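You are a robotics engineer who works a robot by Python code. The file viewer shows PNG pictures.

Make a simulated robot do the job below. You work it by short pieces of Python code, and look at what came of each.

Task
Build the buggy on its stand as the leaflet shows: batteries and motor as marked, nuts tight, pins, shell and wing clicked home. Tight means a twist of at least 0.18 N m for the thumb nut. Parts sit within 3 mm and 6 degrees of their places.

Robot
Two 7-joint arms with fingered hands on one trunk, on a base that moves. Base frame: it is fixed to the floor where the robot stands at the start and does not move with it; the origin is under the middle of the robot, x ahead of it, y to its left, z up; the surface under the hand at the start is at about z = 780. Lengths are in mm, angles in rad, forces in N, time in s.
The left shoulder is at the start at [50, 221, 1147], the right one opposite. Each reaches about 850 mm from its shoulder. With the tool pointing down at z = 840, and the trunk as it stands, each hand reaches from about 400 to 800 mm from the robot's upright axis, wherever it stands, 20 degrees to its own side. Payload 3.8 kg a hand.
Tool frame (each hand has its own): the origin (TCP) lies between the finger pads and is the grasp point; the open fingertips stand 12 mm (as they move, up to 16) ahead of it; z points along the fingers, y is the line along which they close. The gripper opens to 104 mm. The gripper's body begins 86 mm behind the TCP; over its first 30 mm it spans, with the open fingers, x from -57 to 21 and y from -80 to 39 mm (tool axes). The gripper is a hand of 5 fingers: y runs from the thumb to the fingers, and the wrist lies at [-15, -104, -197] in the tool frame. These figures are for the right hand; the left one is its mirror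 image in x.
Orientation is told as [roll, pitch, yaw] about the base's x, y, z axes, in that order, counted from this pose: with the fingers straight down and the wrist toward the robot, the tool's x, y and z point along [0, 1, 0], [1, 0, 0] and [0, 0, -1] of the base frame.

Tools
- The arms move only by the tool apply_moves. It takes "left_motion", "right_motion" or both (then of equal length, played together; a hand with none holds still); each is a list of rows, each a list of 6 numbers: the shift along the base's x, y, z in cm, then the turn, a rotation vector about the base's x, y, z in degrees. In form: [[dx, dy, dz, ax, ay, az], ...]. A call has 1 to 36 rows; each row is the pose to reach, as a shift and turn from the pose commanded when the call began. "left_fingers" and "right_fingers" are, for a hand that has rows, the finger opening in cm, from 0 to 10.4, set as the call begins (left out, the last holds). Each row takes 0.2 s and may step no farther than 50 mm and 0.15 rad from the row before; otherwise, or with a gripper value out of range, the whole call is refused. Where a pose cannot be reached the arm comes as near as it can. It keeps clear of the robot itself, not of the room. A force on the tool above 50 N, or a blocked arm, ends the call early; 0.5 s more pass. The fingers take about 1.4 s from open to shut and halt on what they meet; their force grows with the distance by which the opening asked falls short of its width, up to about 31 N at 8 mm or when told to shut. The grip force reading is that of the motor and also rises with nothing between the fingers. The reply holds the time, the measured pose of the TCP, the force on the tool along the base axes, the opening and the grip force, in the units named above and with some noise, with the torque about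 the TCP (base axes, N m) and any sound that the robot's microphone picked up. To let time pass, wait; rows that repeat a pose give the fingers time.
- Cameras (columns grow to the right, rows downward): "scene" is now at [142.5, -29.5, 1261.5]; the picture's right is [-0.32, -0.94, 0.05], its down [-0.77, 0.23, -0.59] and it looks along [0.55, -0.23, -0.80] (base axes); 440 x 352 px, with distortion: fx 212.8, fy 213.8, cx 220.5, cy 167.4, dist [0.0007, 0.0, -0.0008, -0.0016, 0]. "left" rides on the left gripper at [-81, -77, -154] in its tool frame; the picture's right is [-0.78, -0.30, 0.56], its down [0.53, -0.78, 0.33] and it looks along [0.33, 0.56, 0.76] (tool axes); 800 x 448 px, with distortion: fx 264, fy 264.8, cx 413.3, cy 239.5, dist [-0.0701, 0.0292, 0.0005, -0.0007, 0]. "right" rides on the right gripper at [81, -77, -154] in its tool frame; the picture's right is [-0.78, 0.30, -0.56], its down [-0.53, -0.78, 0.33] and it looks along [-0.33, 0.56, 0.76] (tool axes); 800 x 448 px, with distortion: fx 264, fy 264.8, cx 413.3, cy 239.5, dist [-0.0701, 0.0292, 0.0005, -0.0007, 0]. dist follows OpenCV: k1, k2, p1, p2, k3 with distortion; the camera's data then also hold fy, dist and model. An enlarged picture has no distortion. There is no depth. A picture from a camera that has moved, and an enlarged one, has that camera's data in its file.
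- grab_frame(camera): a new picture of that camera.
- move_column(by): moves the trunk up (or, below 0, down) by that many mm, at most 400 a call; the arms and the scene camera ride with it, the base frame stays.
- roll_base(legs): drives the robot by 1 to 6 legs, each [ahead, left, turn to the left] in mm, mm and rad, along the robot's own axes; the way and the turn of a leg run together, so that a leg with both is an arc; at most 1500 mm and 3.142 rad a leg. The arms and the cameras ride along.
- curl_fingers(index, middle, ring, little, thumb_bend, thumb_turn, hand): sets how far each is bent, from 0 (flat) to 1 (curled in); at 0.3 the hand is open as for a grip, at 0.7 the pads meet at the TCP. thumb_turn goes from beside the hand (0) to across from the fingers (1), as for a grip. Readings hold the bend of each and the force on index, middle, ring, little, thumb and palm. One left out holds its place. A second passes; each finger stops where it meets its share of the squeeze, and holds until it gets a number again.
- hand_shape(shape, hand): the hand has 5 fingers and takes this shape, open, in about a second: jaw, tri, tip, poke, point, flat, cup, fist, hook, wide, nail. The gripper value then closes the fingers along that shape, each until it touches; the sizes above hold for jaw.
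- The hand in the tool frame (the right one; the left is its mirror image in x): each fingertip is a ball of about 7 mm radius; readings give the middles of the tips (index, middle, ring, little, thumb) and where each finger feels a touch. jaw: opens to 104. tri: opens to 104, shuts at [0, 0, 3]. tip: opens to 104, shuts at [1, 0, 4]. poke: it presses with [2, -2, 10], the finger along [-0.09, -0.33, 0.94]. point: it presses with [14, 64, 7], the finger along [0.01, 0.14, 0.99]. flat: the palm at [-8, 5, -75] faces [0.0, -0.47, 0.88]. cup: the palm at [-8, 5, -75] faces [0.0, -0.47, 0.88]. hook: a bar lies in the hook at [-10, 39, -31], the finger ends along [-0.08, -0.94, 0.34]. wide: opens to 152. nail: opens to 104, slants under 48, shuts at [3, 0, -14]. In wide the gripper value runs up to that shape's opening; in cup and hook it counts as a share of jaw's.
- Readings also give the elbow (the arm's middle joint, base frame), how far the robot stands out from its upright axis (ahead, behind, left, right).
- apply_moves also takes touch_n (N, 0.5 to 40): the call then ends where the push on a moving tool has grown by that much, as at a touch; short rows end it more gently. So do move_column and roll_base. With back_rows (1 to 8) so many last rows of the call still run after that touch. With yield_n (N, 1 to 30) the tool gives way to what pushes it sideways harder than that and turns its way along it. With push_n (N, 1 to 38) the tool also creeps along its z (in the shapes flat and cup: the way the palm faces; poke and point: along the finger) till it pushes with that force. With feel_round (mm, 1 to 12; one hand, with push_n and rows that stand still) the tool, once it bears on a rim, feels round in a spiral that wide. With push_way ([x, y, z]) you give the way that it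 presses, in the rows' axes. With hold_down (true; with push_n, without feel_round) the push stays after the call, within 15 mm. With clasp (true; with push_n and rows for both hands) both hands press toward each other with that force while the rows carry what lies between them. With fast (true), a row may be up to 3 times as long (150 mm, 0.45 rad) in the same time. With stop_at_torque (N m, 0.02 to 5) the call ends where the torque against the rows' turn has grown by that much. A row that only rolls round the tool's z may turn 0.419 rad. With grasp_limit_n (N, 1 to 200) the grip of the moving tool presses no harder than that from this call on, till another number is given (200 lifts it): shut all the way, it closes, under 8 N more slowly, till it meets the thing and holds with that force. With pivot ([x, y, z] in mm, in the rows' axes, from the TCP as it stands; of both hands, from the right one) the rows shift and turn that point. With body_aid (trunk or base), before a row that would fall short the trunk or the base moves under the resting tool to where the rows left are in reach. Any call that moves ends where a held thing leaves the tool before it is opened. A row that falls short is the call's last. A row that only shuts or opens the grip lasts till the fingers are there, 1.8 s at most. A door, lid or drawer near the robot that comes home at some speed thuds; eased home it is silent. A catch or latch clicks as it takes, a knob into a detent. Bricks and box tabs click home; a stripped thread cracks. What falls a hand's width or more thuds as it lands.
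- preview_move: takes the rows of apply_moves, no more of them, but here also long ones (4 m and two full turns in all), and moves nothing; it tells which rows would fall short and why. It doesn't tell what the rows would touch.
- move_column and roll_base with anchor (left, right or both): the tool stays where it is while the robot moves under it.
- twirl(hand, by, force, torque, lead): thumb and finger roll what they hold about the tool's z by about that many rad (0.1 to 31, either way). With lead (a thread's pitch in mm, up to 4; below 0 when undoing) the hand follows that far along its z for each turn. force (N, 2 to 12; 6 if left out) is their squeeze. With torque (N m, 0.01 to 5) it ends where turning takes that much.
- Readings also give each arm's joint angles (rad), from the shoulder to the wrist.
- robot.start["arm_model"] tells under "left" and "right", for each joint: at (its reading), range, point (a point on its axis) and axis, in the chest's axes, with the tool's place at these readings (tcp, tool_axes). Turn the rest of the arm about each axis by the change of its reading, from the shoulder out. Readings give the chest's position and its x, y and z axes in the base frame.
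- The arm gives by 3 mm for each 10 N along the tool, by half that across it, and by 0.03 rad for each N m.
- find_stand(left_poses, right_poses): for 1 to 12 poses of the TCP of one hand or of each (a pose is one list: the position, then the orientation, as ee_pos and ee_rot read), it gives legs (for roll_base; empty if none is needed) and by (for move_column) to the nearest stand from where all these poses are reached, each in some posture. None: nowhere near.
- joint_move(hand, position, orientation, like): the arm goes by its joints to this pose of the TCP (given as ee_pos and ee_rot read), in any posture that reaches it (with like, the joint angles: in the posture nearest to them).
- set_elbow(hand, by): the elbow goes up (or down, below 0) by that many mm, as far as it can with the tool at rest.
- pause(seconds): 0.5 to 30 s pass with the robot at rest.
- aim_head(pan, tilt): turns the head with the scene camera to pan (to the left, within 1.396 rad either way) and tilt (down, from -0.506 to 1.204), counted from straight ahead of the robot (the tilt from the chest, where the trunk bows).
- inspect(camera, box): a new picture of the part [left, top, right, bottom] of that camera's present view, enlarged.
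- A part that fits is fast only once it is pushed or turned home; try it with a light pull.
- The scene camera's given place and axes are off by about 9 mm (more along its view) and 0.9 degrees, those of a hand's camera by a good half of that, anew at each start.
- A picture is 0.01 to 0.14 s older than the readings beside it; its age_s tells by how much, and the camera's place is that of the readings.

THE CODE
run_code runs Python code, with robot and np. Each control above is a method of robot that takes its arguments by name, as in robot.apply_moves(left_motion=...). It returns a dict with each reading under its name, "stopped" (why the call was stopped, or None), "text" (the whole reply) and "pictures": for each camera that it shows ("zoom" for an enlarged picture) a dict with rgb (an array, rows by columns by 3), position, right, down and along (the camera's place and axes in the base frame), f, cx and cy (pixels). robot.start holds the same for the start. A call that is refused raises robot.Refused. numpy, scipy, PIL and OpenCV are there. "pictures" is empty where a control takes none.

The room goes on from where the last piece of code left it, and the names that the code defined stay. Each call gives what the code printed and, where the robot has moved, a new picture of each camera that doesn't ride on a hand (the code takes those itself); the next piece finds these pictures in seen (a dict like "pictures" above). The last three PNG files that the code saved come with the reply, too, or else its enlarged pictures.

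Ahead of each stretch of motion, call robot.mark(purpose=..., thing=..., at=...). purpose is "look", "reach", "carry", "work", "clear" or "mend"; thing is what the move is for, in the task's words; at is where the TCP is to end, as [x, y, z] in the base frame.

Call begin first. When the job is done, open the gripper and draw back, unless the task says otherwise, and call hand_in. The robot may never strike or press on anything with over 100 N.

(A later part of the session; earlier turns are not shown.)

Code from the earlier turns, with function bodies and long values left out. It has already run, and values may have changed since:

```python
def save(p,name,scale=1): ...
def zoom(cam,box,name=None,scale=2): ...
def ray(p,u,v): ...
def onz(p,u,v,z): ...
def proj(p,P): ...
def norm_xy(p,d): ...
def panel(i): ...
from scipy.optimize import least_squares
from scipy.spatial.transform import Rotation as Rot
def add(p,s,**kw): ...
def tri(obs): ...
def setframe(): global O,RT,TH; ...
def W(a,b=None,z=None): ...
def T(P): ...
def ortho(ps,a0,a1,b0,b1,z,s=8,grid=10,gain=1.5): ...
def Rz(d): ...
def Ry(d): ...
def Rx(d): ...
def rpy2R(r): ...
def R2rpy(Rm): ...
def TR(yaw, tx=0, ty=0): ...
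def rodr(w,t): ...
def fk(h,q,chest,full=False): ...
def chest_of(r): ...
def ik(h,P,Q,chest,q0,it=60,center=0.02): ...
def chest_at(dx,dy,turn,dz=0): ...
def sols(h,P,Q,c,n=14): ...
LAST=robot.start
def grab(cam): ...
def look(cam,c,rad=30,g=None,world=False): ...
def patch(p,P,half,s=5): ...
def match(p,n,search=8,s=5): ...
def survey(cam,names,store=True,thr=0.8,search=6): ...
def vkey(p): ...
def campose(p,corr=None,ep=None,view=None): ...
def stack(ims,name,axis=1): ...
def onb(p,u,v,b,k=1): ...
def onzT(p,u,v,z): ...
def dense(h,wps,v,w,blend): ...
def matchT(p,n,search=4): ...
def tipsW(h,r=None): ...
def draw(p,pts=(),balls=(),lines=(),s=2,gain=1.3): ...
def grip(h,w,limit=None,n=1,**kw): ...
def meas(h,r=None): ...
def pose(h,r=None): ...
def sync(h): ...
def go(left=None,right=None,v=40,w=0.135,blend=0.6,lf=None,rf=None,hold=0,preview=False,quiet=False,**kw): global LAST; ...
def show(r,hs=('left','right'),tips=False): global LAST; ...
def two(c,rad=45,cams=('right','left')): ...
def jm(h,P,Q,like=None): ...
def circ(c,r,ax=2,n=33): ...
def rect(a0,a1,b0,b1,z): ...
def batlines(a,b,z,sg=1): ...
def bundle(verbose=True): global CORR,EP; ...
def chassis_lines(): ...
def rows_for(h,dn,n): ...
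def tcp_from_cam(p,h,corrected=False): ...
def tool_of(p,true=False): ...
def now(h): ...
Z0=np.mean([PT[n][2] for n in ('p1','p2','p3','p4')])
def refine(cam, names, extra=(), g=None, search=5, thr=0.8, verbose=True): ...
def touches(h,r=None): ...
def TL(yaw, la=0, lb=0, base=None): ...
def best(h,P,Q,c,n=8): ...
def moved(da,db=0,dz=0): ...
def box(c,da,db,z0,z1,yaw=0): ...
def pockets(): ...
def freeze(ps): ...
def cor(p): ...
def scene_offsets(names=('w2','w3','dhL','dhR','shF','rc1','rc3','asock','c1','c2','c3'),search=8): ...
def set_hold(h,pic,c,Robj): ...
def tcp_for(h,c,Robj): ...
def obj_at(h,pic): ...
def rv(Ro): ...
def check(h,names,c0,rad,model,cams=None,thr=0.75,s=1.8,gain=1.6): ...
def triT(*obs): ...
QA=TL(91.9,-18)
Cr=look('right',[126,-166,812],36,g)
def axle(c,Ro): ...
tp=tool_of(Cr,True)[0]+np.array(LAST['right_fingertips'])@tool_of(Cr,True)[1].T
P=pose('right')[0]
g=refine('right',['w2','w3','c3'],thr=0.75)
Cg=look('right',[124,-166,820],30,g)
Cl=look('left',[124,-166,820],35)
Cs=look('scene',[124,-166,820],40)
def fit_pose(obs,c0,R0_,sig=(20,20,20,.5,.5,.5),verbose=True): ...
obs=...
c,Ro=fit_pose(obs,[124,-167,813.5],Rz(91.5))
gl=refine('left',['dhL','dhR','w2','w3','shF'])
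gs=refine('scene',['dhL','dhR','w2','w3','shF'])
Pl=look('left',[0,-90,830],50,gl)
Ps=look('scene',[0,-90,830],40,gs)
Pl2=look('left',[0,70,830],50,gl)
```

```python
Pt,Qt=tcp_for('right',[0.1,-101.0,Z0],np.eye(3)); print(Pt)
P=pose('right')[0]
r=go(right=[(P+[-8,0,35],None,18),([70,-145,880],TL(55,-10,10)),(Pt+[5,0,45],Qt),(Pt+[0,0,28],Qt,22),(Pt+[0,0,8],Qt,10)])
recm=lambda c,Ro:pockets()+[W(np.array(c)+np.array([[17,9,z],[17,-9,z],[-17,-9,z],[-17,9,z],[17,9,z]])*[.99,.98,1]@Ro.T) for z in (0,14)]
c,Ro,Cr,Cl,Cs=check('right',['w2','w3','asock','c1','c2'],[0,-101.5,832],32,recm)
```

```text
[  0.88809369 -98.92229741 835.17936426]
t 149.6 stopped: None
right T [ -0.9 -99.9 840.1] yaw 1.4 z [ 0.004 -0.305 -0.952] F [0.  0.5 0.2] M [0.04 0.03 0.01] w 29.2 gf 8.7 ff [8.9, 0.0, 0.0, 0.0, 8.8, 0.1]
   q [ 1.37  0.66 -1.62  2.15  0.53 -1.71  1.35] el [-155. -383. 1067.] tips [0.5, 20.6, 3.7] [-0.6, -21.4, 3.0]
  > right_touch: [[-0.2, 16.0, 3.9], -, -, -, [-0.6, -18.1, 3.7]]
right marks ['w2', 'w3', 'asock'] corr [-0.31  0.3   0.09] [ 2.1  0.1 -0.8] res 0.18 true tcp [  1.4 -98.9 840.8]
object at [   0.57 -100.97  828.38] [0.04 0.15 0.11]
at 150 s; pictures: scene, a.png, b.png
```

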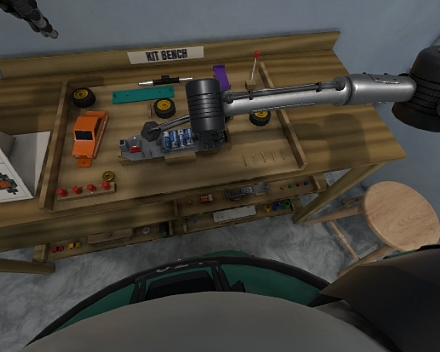

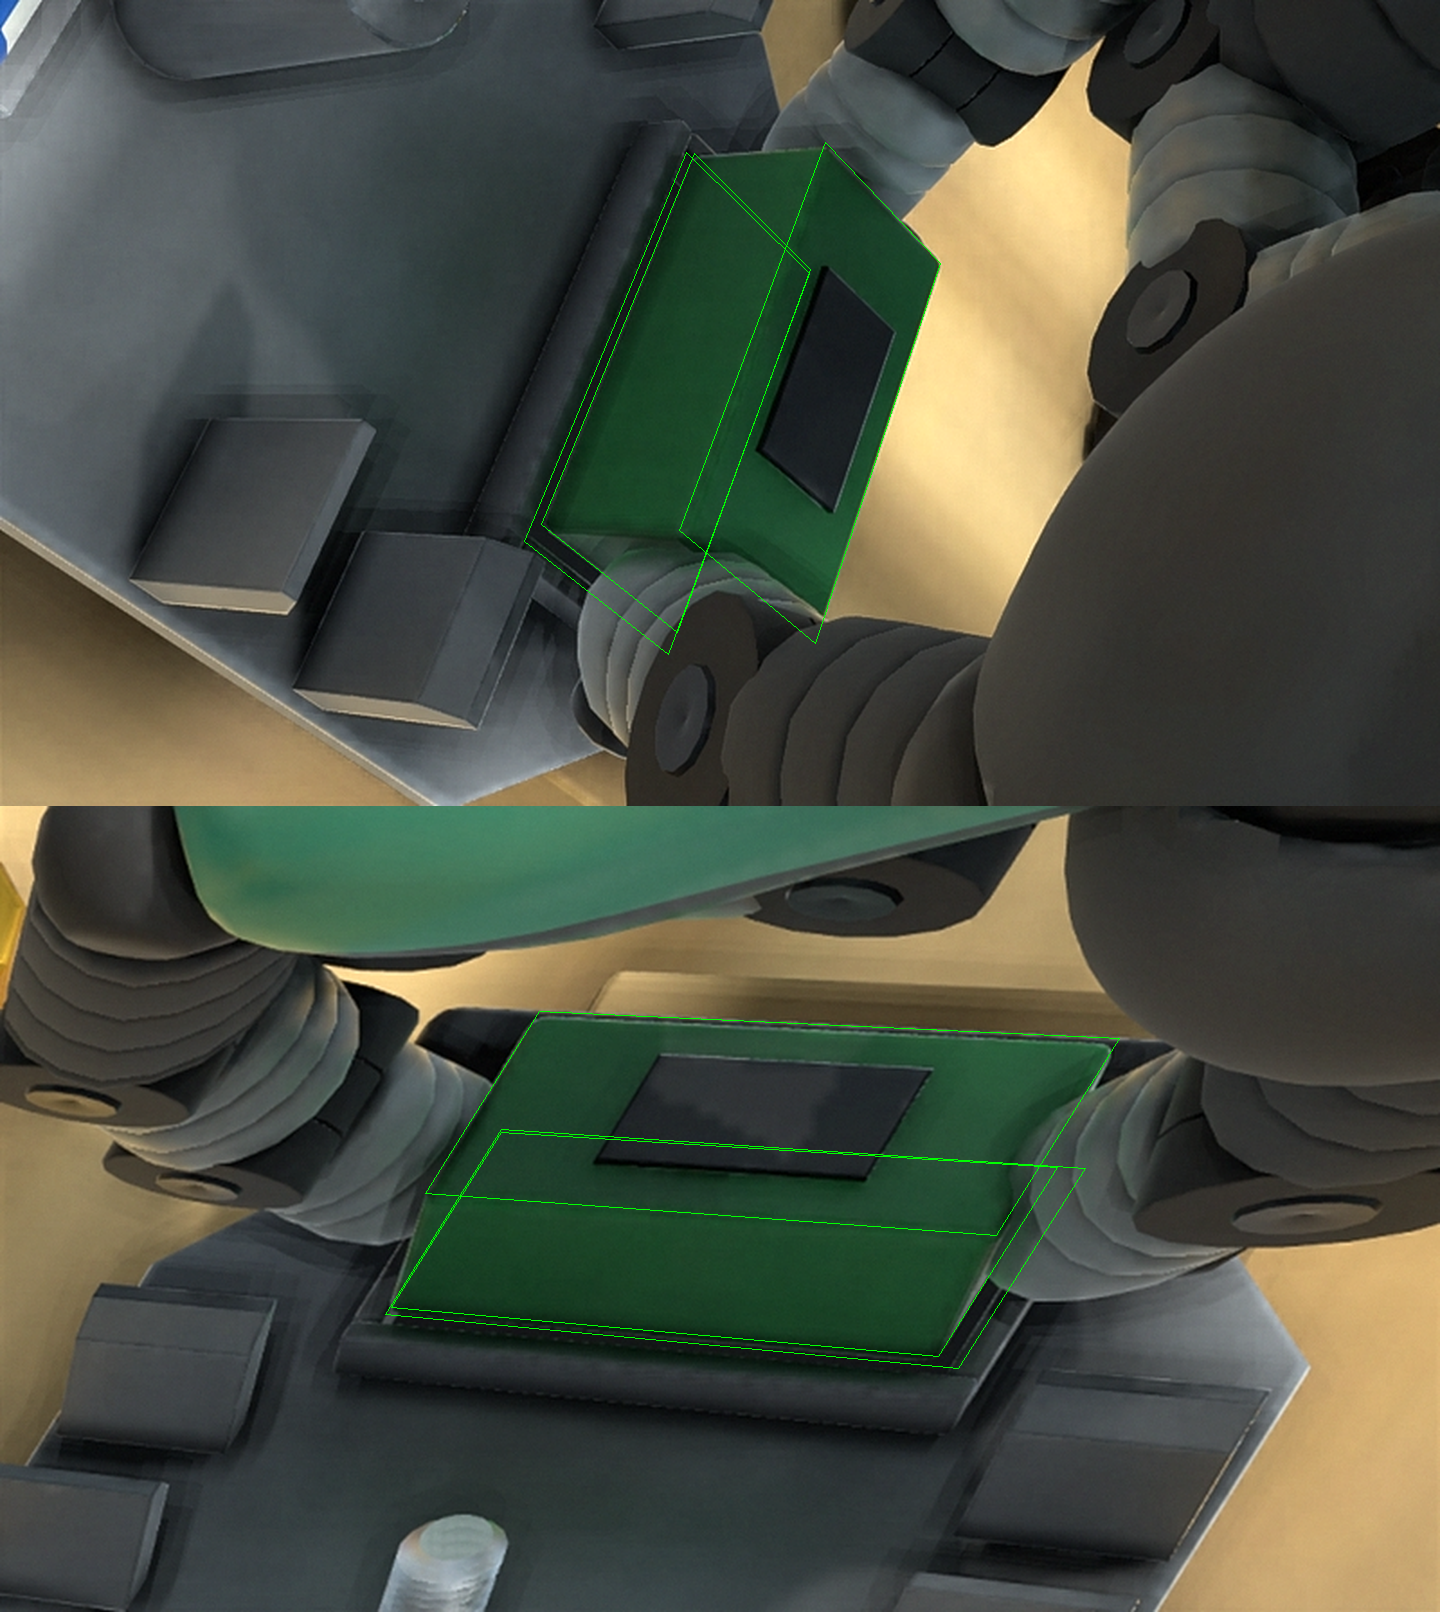

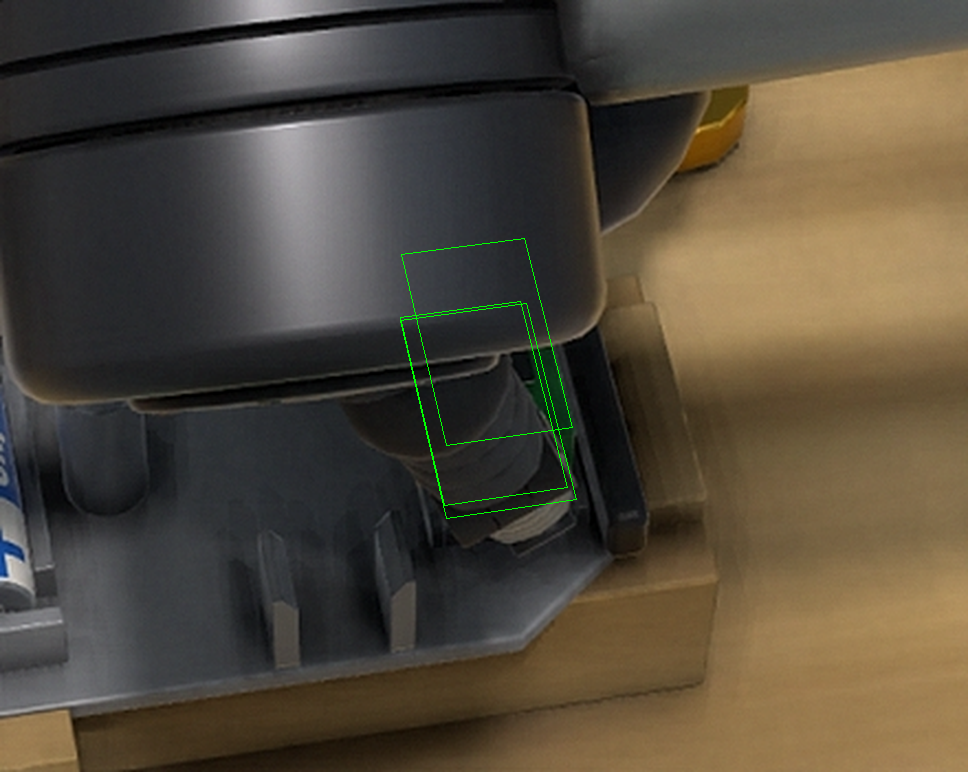

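```python
P=pose('right')[0]
r=go(right=[(P+[-0.4,0,0],None,1),(P+[-0.4,0,-9],None,1.8)],blend=0.3,touch_n=4)
c,Ro,Cr,Cl,Cs=check('right',['w2','w3','asock','c1','c2'],[0,-101.5,830],32,recm,s=1.5)
```

```text
t 151.7 stopped: stopped in row 7 (right hand): the force on the tool changed by as much as was asked; the commanded pose now lies on the row's line, as far along as the tool got
right T [   0.4 -100.1  837.1] yaw 1.4 z [ 0.004 -0.305 -0.952] F [0.3 0.7 1.5] M [-0.03 -0.02 -0.02] w 29.1 gf 9.5 ff [10.1, 0.0, 0.0, 0.0, 8.9, 0.0]
   q [ 1.36  0.66 -1.63  2.14  0.52 -1.7   1.35] el [-152. -380. 1063.] tips [-1.1, 21.6, 5.0] [-0.6, -21.4, 3.0]
  > right_touch: [[1.3, 17.9, 3.5], -, -, -, [0.1, -17.5, 2.4]]
  > stopped in row 7 (right hand): the force on the tool changed by as much as was asked; the commanded pose now lies on the row's line, as far along as the tool got
right marks ['w2', 'w3', 'asock'] corr [-0.89  0.61 -0.42] [ 0.9  0.2 -0.6] res 0.1 true tcp [  0.7 -98.7 836.3]
object at [  -0.14 -100.8   823.95] [0.03 0.07 0.05]
at 152 s; pictures: scene, a.png, b.png
```

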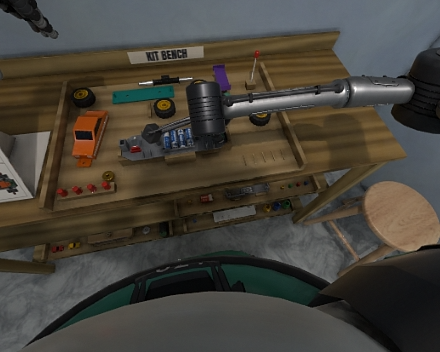

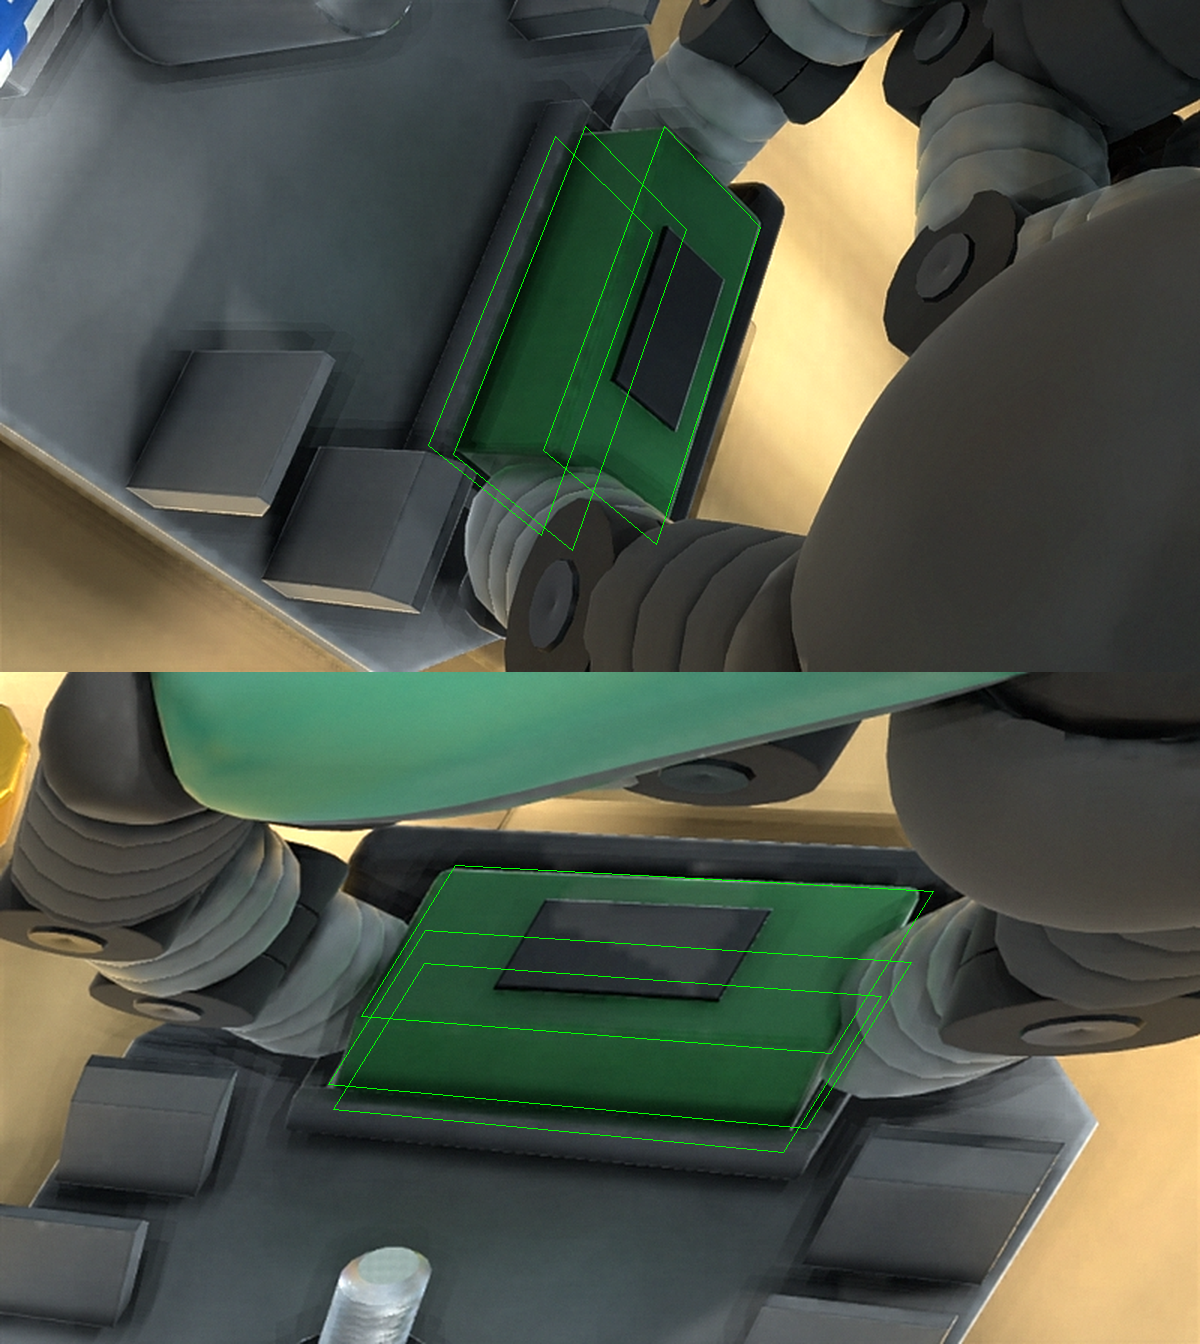

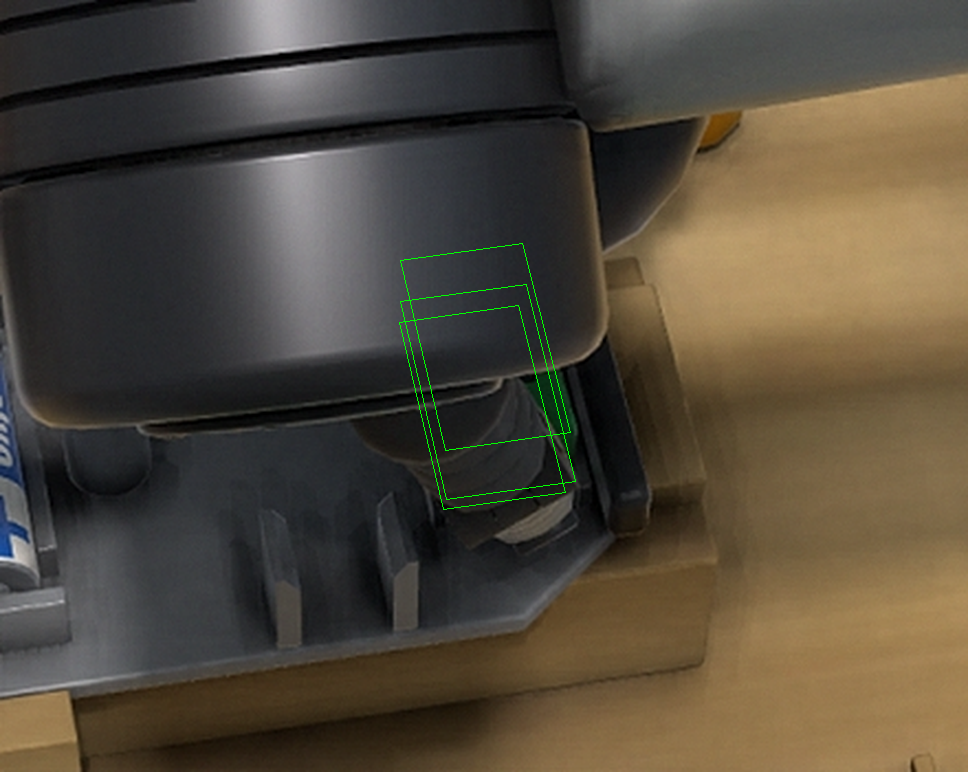

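```python
robot.mark(purpose='clear',thing='receiver',at=list(W(0,-99,880).round()))
r=grip('right',42)
robot.mark(purpose='reach',thing='first axle',at=list(W(125.3,-166.4,815).round()))
P=pose('right')[0]
r=go(right=[(P+[0,4,45],None,22),([70,-150,885],TL(60,-12,6)),([115,-166.4,860],QA,30),([122,-166.4,835],QA,14)])
gs=refine('scene',['dhL','dhR','w2','shF']); gl=refine('left',['dhL','dhR','w2','w3','shF'])
Ps=look('scene',[0,-95,830],35,gs); Pl=look('left',[0,-95,830],35,gl)
ls=box([0.1,-101],16.8,8.9,Z0,Z0+14)
draw(Ps,lines=ls,s=2).save('b.png'); draw(Pl,lines=ls,s=1.3).save('c.png')
g=refine('right',['w2','w3','c3'],thr=0.75)
Cr=look('right',[126,-166,812],36,g)
tp=tool_of(Cr,True)[0]+np.array(LAST['right_fingertips'])@tool_of(Cr,True)[1].T; print(T(tp[0]),T(tp[4]))
draw(Cr,lines=axle([126.4,-166.4,790.6],Rz(91.9)),balls=[(tp[0],7),(tp[4],7)],s=1.8,gain=1.6).save('a.png')
```

```text
t 153.2 stopped: None
right T [  -0.2 -100.4  837.2] yaw 1.4 z [ 0.004 -0.305 -0.952] F [ 0.3  0.9 -0.1] M [-0.   -0.02  0.03] w 45.2 gf 0.1 ff [0.2, 0.0, 0.1, 0.1, 0.1, 0.0]
   q [ 1.36  0.66 -1.63  2.14  0.52 -1.7   1.35] el [-154. -379. 1066.] tips [-0.1, 30.9, 3.7] [0.4, -28.4, 2.7]
t 157.2 stopped: None
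right T [ 122.  -165.5  834.9] yaw 91.5 z [ 0.31  -0.    -0.951] F [-0.7 -0.4 -0.1] M [-0.02 -0.01  0.04] w 43.5 gf 0.0 ff [0.0, 0.1, 0.1, 0.1, 0.0, 0.0]
   q [ 1.39  0.92 -1.49  1.56  1.86 -0.84 -1.29] el [-196. -440. 1091.] tips [0.1, 28.3, 3.7] [0.4, -28.4, 2.7]
scene marks ['dhL', 'dhR', 'w2', 'shF'] corr [ 0.26  0.03 -0.15] [ 0.8  0.2 -0.8] res 0.04  
left marks ['dhL', 'dhR', 'w2', 'w3', 'shF'] corr [-1.01  0.52 -0.56] [ 0.2 -0.1  0.6] res 0.1 true tcp [  69.5  215.  1030.9]
right marks ['w2', 'c3'] corr [-0.11 -0.59 -0.64] [-1.5 -0.2  1.5] res 0.19 true tcp [ 121.8 -165.8  833.7]
[ 122.12488054 -137.5493167   829.87964521] [ 123.06922466 -194.23340319  831.29476079]
at 157 s; pictures: scene, b.png, c.png, a.png
```

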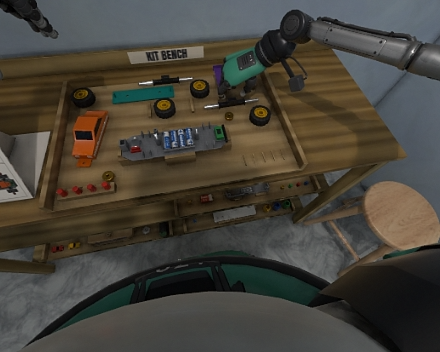

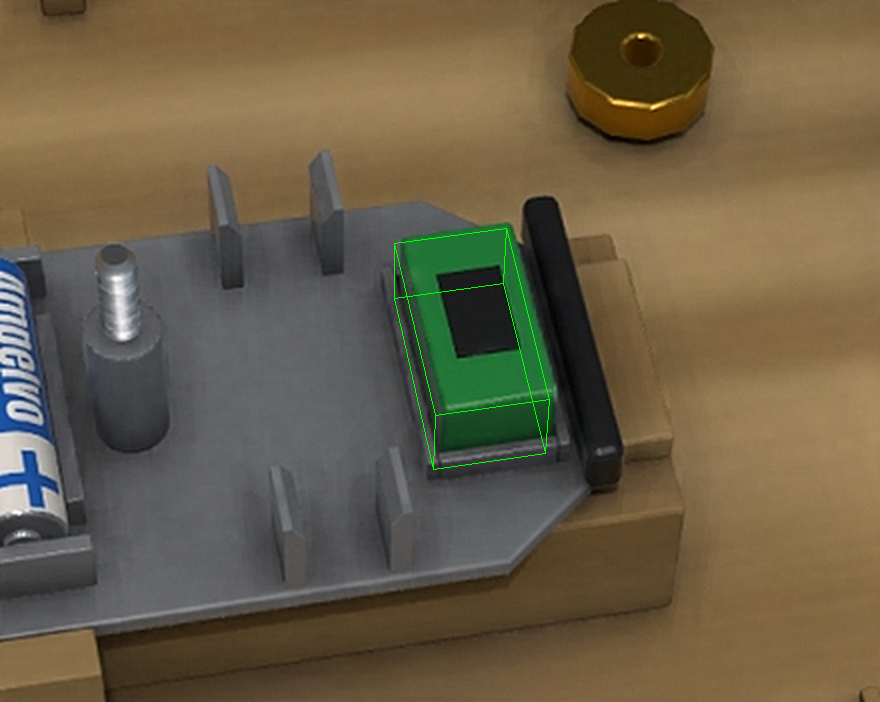

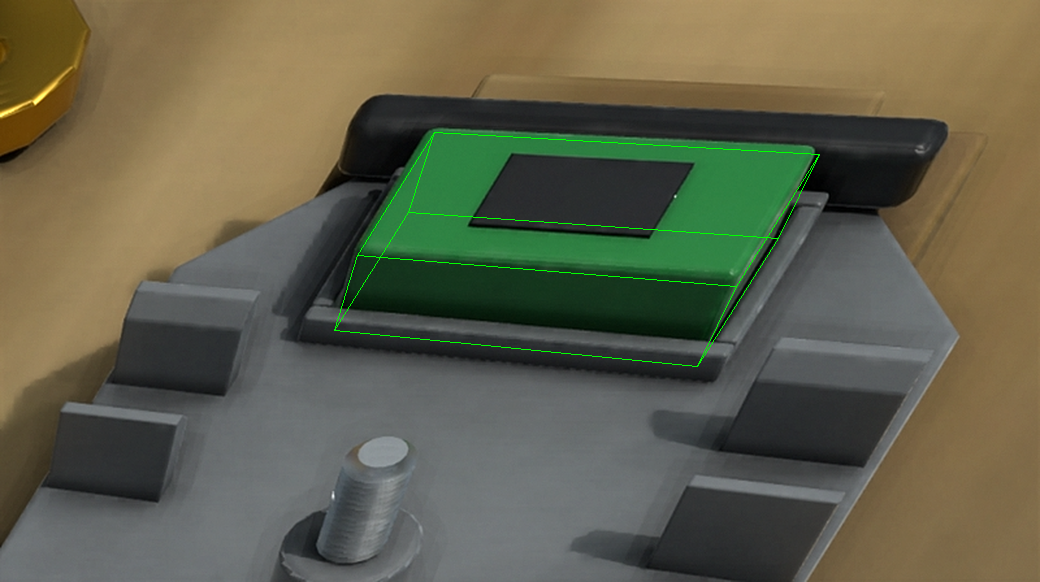

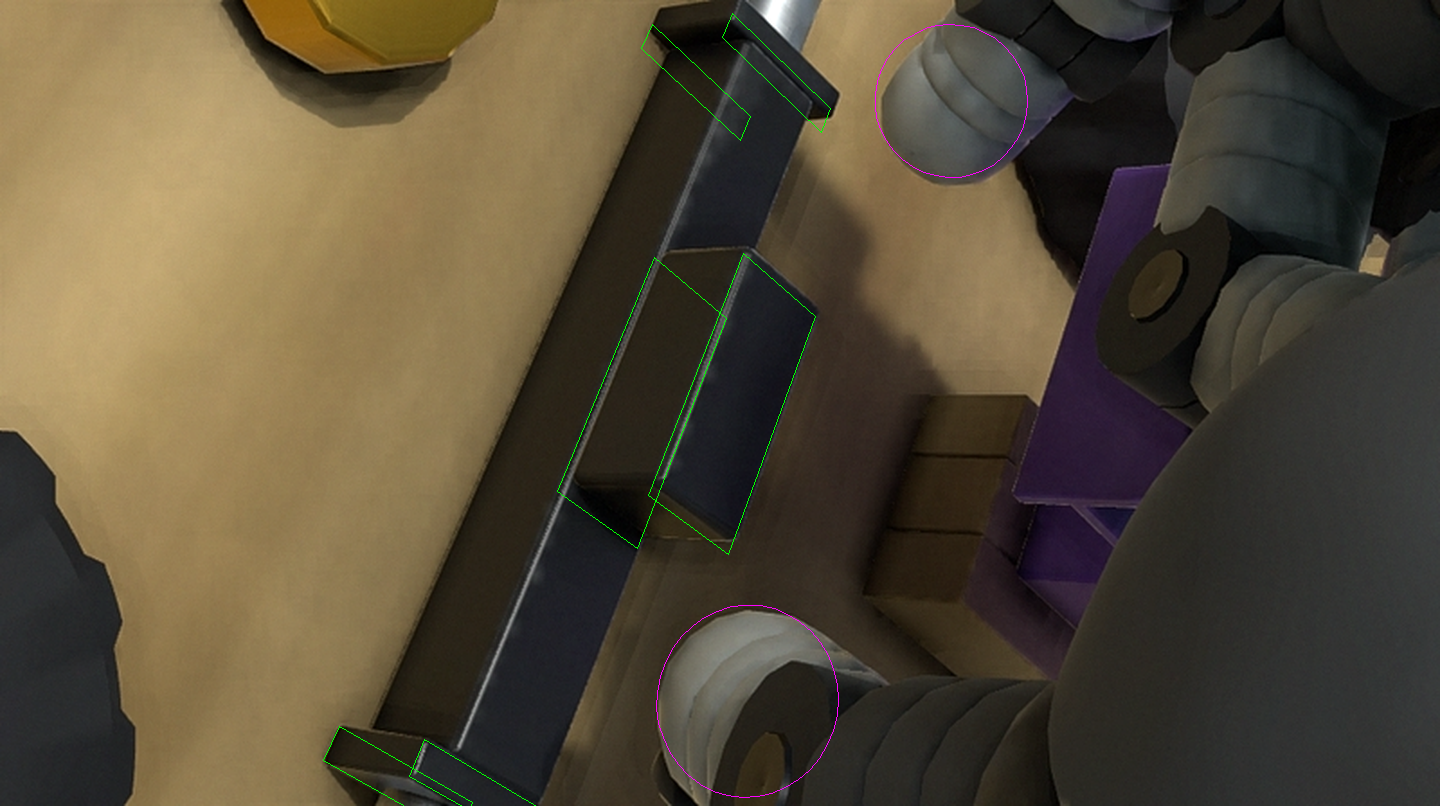

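```python
import inspect as _i
print(pose('right'))
```

```text
(array([ 122. , -166.4,  835. ]), array([[-0.9122746 ,  0.28601632,  0.29317183],
       [ 0.26901399,  0.95816997, -0.09768203],
       [-0.3088471 , -0.01024551, -0.95105652]]))
at 157 s; pictures: none, as the robot has not moved
```

```python
print(pose('right')[0], meas('right')[0], now('right')[0])
show(LAST)
```

```text
[ 122.  -166.4  835. ] [ 122.04009447 -165.54650293  834.9       ] [ 122.5375359  -165.61349782  833.3825695 ]
t 157.2 stopped: None
left T [  69.3  215.  1029.5] yaw -30.0 z [-0.004  0.001 -1.   ] F [-0.9  0.   0. ] M [-0.03 -0.01  0.02] w 103.6 gf 0.1 ff [0.1, 0.1, 0.0, 0.0, 0.0, 0.0]
   q [ 1.26  1.16 -0.83  2.01  1.39 -1.32  0.26] el [-250.  481. 1111.] tips [-5.2, 58.4, 2.6] [-0.3, -59.1, 2.6]
right T [ 122.  -165.5  834.9] yaw 91.5 z [ 0.31  -0.    -0.951] F [-0.7 -0.4 -0.1] M [-0.02 -0.01  0.04] w 43.5 gf 0.0 ff [0.0, 0.1, 0.1, 0.1, 0.0, 0.0]
   q [ 1.39  0.92 -1.49  1.56  1.86 -0.84 -1.29] el [-196. -440. 1091.] tips [0.1, 28.3, 3.7] [0.4, -28.4, 2.7]
at 157 s; pictures: none, as the robot has not moved
```

```python
g=grab('scene'); save(g,'s.png',2.5)
gr=refine('right',['w2','w3','dhR','c1','c2','c3'],thr=.75)
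Cr=look('right',(126.4,-166.4,810),50,gr)
P,Q=tool_of(gr,True); print(T(P))
ti=np.array(LAST['right_fingertips'])
draw(Cr,lines=axle([126.4,-166.4,790.6],Rz(91.9)),balls=[(P+Q@ti[0],7),(P+Q@ti[4],7)],s=1.8,gain=1.6).save('a.png')
save(grab('left'),'l.png',1.5)
```

```text
right marks ['w2', 'c3'] corr [-0.01 -0.68 -0.46] [-1.6 -0.4  1.6] res 0.2 true tcp [ 121.9 -165.6  833.7]
[ 121.93538442 -165.64974441  833.66205243]
at 157 s; pictures: s.png, a.png, l.png
```

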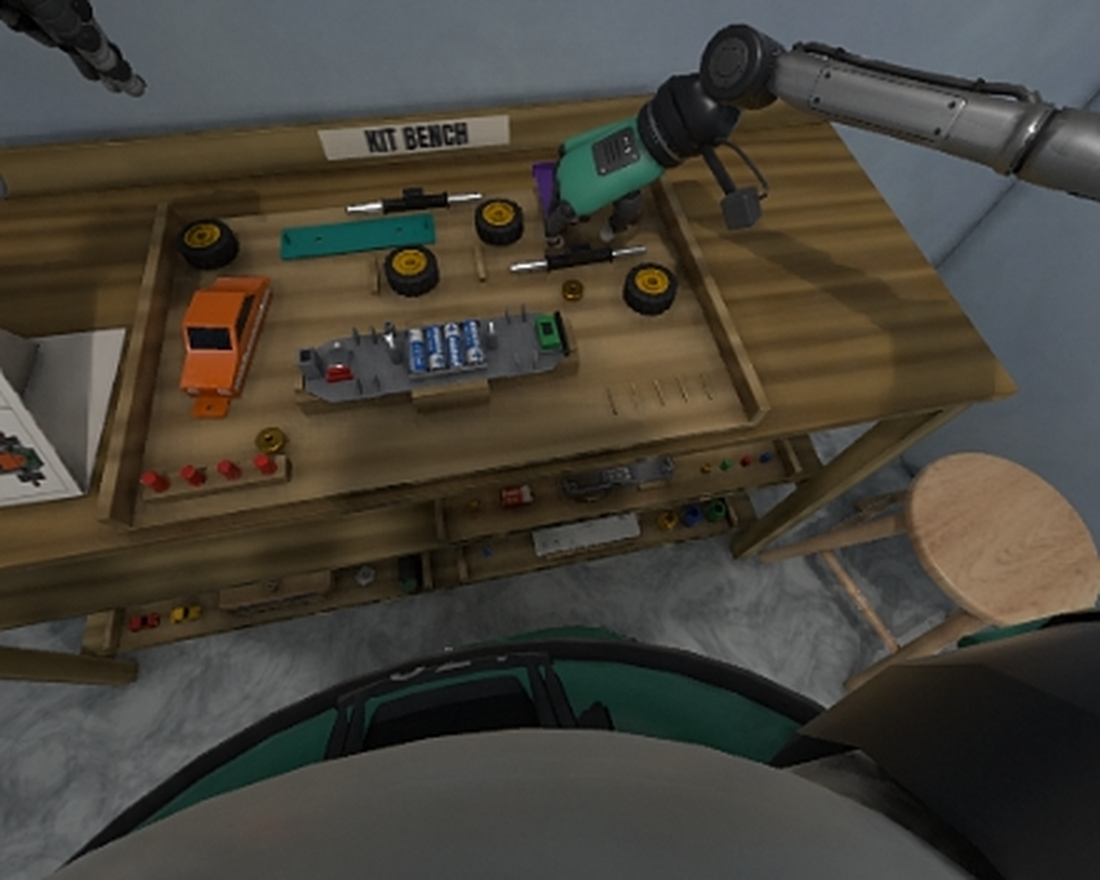

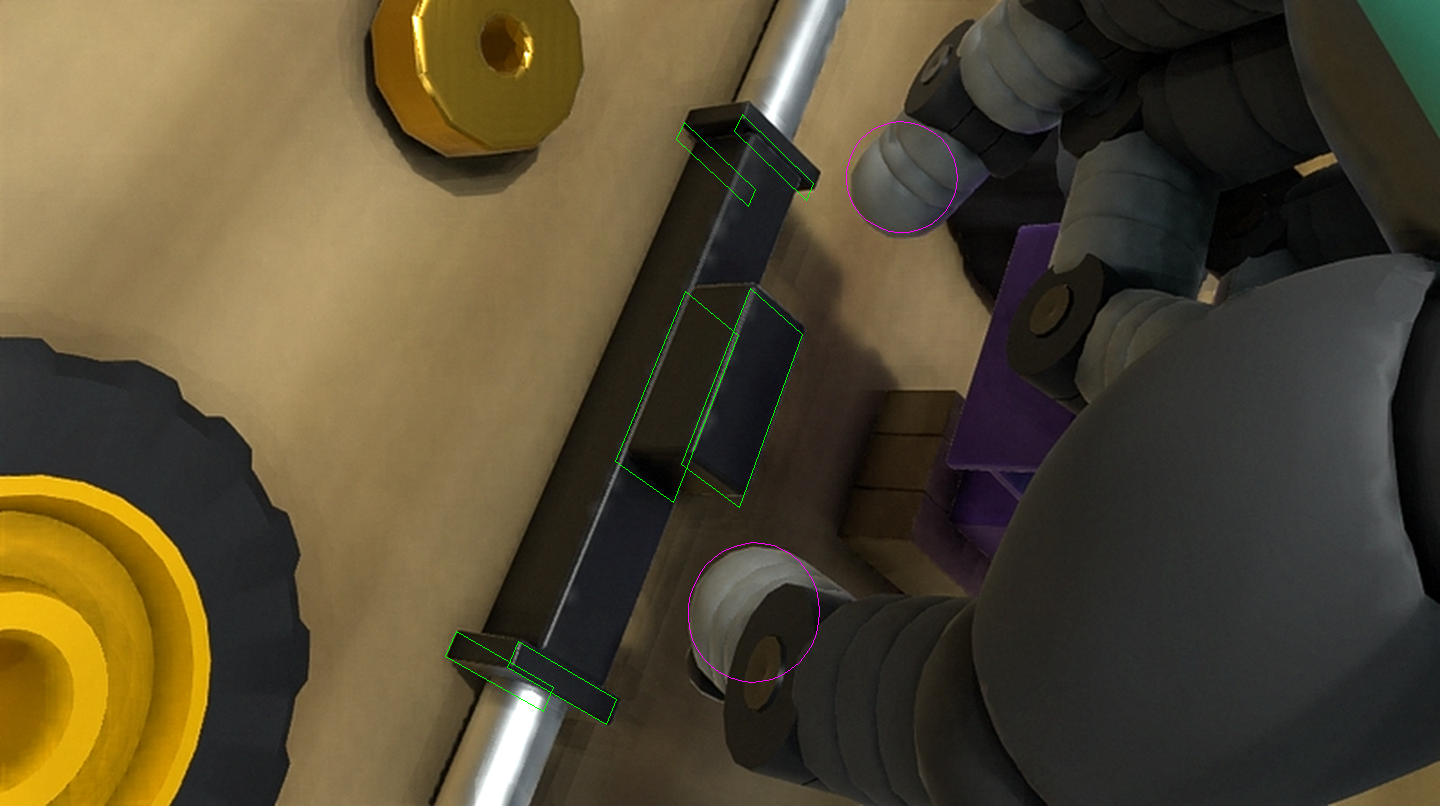

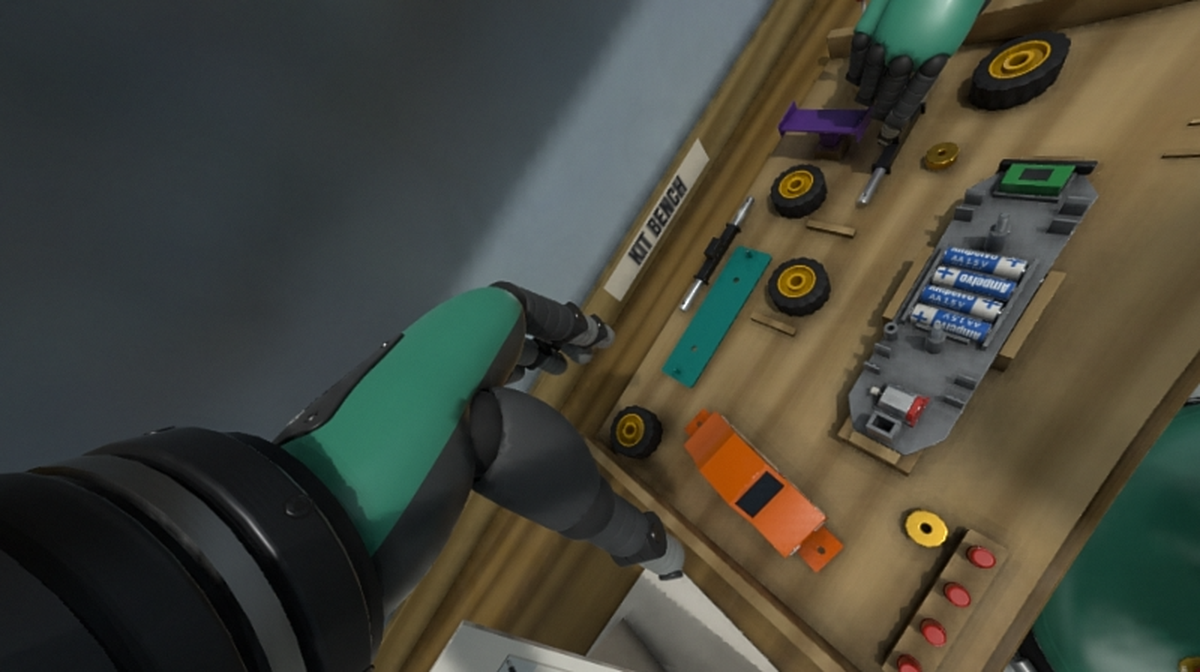

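```python
robot.mark(purpose='reach',thing='front axle',at=W([125.3,-166.4,816]).tolist())
QA=TL(91.9,-18)
r=go(right=[((124.6,-166.4,824),QA,8),((125.3,-166.4,812.5),QA,3)],rf=33,touch_n=2.5)
print(touches('right'))
gr=refine('right',['w2','w3','dhR','c1','c2','c3'],thr=.75)
Cr=look('right',(126.4,-166.4,810),45,gr)
P,Q=tool_of(gr,True); print(T(P))
ti=np.array(LAST['right_fingertips'])
draw(Cr,lines=axle([126.4,-165.9,790.6],Rz(91.9)),balls=[(P+Q@ti[0],7),(P+Q@ti[4],7)],s=1.8,gain=1.6).save('a.png')
Cs=look('scene',(126.4,-166.4,810),50); draw(Cs,s=2.2,gain=1.6).save('b.png')
```

```text
t 159.2 stopped: stopped in row 7 (right hand): the force on the tool changed by as much as was asked; the commanded pose now lies on the row's line, as far along as the tool got
right T [ 125.4 -165.4  815.3] yaw 91.5 z [ 0.31  -0.    -0.951] F [ 0.9 -0.9  0.3] M [-0.01  0.01  0.  ] w 30.2 gf 8.1 ff [3.1, 0.1, 0.1, 0.0, 3.4, 0.1]
   q [ 1.35  0.9  -1.48  1.52  1.86 -0.82 -1.32] el [-195. -436. 1080.] tips [0.3, 18.4, 2.2] [0.0, -17.4, 2.1]
  > right_touch: [[1.0, 12.7, 2.6], -, -, -, [0.9, -12.1, 2.5]]
  > stopped in row 7 (right hand): the force on the tool changed by as much as was asked; the commanded pose now lies on the row's line, as far along as the tool got
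[[1.0, 12.7, 2.6], None, None, None, [0.9, -12.1, 2.5]]
right marks ['w2', 'c3'] corr [-1.12 -1.11 -0.63] [-0.6 -1.1  0.7] res 0.15 true tcp [ 124.1 -165.8  815.6]
[ 124.07685604 -165.79000707  815.585919  ]
at 159 s; pictures: scene, a.png, b.png
```

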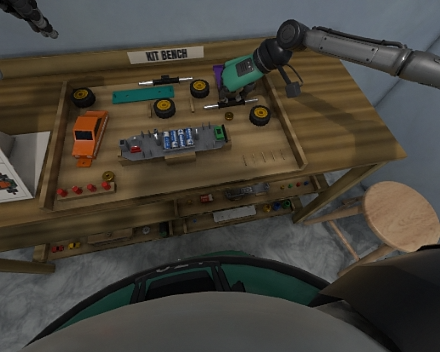

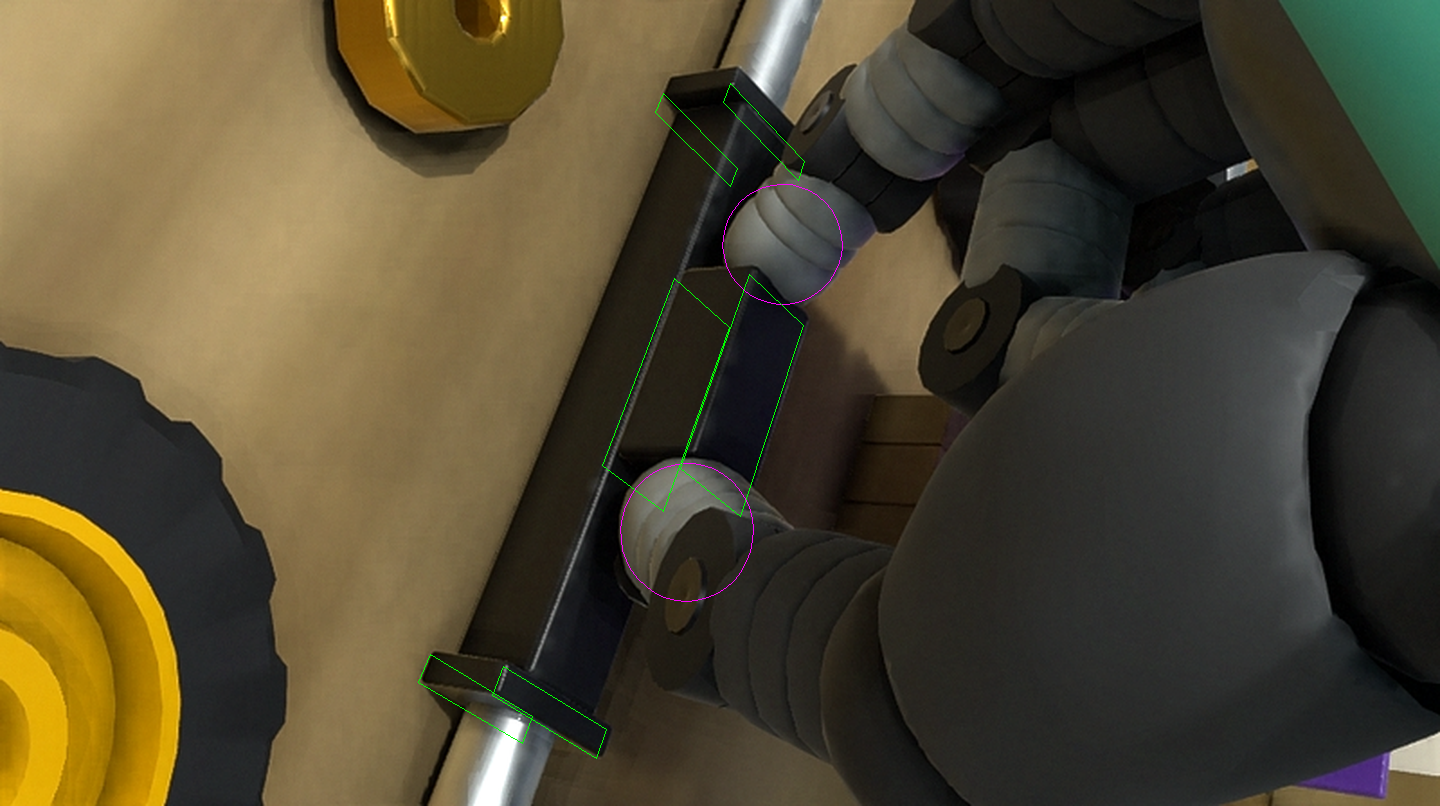

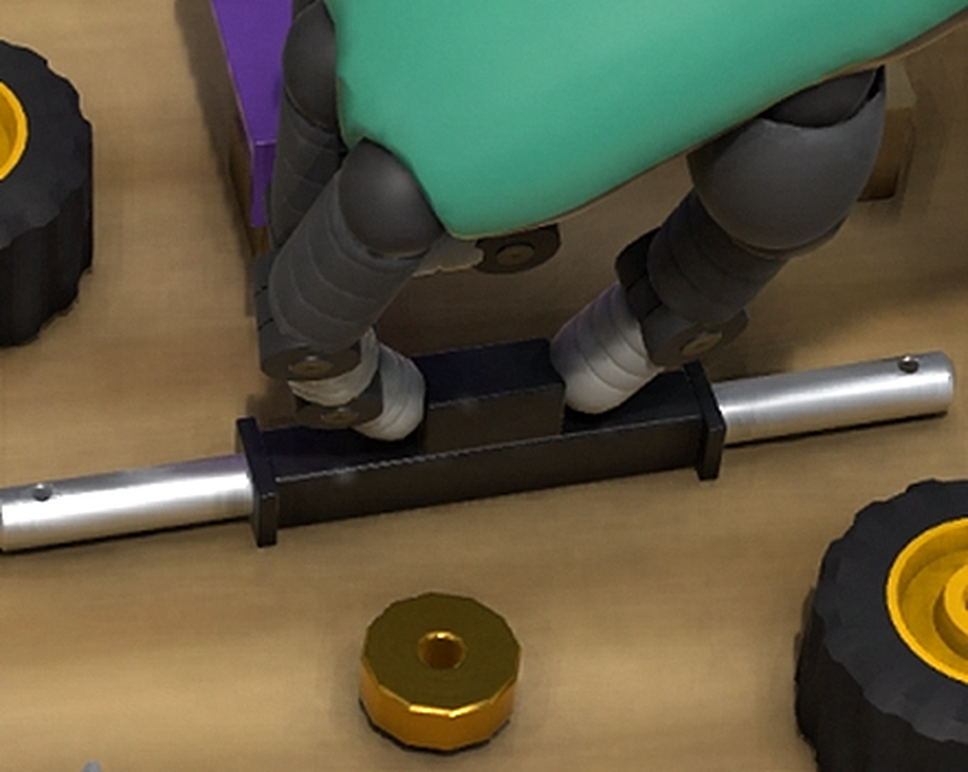

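```python
print(LAST['text'])
r=robot.grab_frame(camera='right'); print(r['text'][:1500])
```

```text
t: 159.2
left_ee_pos: [517.7, 57.3, 1029.3]
left_ee_rot: [-0.001, 0.004, -0.846]
left_ft_force: [-0.4, 0.4, 0.8]
left_torque: [-0.01, 0.03, 0.01]
left_grip_width: 103.6
left_grip_force: 0.0
left_shape: jaw
left_bend: [0.3, 0.3, 0.3, 0.3, 0.3, 0.97]
left_finger forces: [0.0, 0.0, 0.0, 0.1, 0.0, 0.0]
left_fingertips: [[-5.2, 58.4, 2.6], [10.9, 59.6, 4.4], [27.8, 60.9, -0.5], [42.6, 57.0, -18.8], [-0.3, -59.1, 2.6]]
left_joint angles: [1.264, 1.161, -0.831, 2.012, 1.386, -1.318, 0.258]
left_elbow: [299.1, 410.3, 1110.9]
right_ee_pos: [450.5, -321.2, 815.3]
right_ee_rot: [-0.315, 0.009, 1.276]
right_ft_force: [0.6, -1.2, 0.3]
right_torque: [-0.01, 0.01, 0.0]
right_grip_width: 30.2
right_grip_force: 8.1
right_shape: tip
right_bend: [0.62, 0.95, 0.97, 0.98, 0.6, 1.0]
right_finger forces: [3.1, 0.1, 0.1, 0.0, 3.4, 0.1]
right_fingertips: [[0.3, 18.4, 2.2], [-9.0, -4.1, -49.9], [-25.2, -7.5, -57.6], [-36.6, -8.5, -64.5], [0.0, -17.4, 2.1]]
right_touch: [[1.0, 12.7, 2.6], -, -, -, [0.9, -12.1, 2.5]]
right_joint angles: [1.351, 0.897, -1.485, 1.522, 1.855, -0.817, -1.318]
right_elbow: [60.5, -476.7, 1080.3]
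right joints allow a turn about the tool's z of: [0.524, -2.269]
trunk travel left (down, up): [-229.0, 228.0]
robot x, y, heading: [-26.9, 12.0, -0.329]
stands out: [601.0, 380.0, 556.0, 499.0]
chest position: [-19.7, 7.8, 1156.2]
chest axes: [[0.9375, -0.3199, -0.137], [0.3229, 0.9464, 0.0], [0.1297, -0.0442, 0.9906]]
head pan, tilt: [-0.202, 0.948]
stopped in row 7 (right hand): the force on the tool changed by as much as was asked; the commanded pose now lies on the row's line, as far along as the tool got
taken
at 159 s; pictures: none, as the robot has not moved
```

```python
r=grip('right',0,limit=10); print(touches('right'))
gr=refine('right',['w2','w3','dhR','c1','c2','c3'],thr=.75)
Cr=look('right',(126.4,-166.4,810),75,gr)
Cs=look('scene',(126.4,-166.4,810),50)
ls=axle([126.4,-165.9,790.6],Rz(91.9))
draw(Cr,lines=ls,s=1.8,gain=1.6).save('a.png'); draw(Cs,s=2.2,gain=1.6).save('b.png')
```

```text
t 159.9 stopped: None
right T [ 125.1 -167.1  816.1] yaw 91.5 z [ 0.31  -0.    -0.951] F [0.6 0.2 0.6] M [-0.01 -0.    0.02] w 25.2 gf 4.7 ff [2.7, 0.0, 0.0, 0.1, 3.0, 0.0]
   q [ 1.35  0.9  -1.48  1.52  1.86 -0.82 -1.32] el [-194. -436. 1083.] tips [0.2, 19.0, 3.6] [0.0, -17.4, 2.1]
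  > right_touch: [[0.3, 13.1, 3.3], -, -, -, [-0.5, -11.5, 1.6]]
[[0.3, 13.1, 3.3], None, None, None, [-0.5, -11.5, 1.6]]
right marks ['w2', 'c3'] corr [-0.47 -0.42 -0.61] [-1.  -0.3  0.9] res 0.12 true tcp [ 123.9 -166.3  815.8]
at 160 s; pictures: scene, a.png, b.png
```

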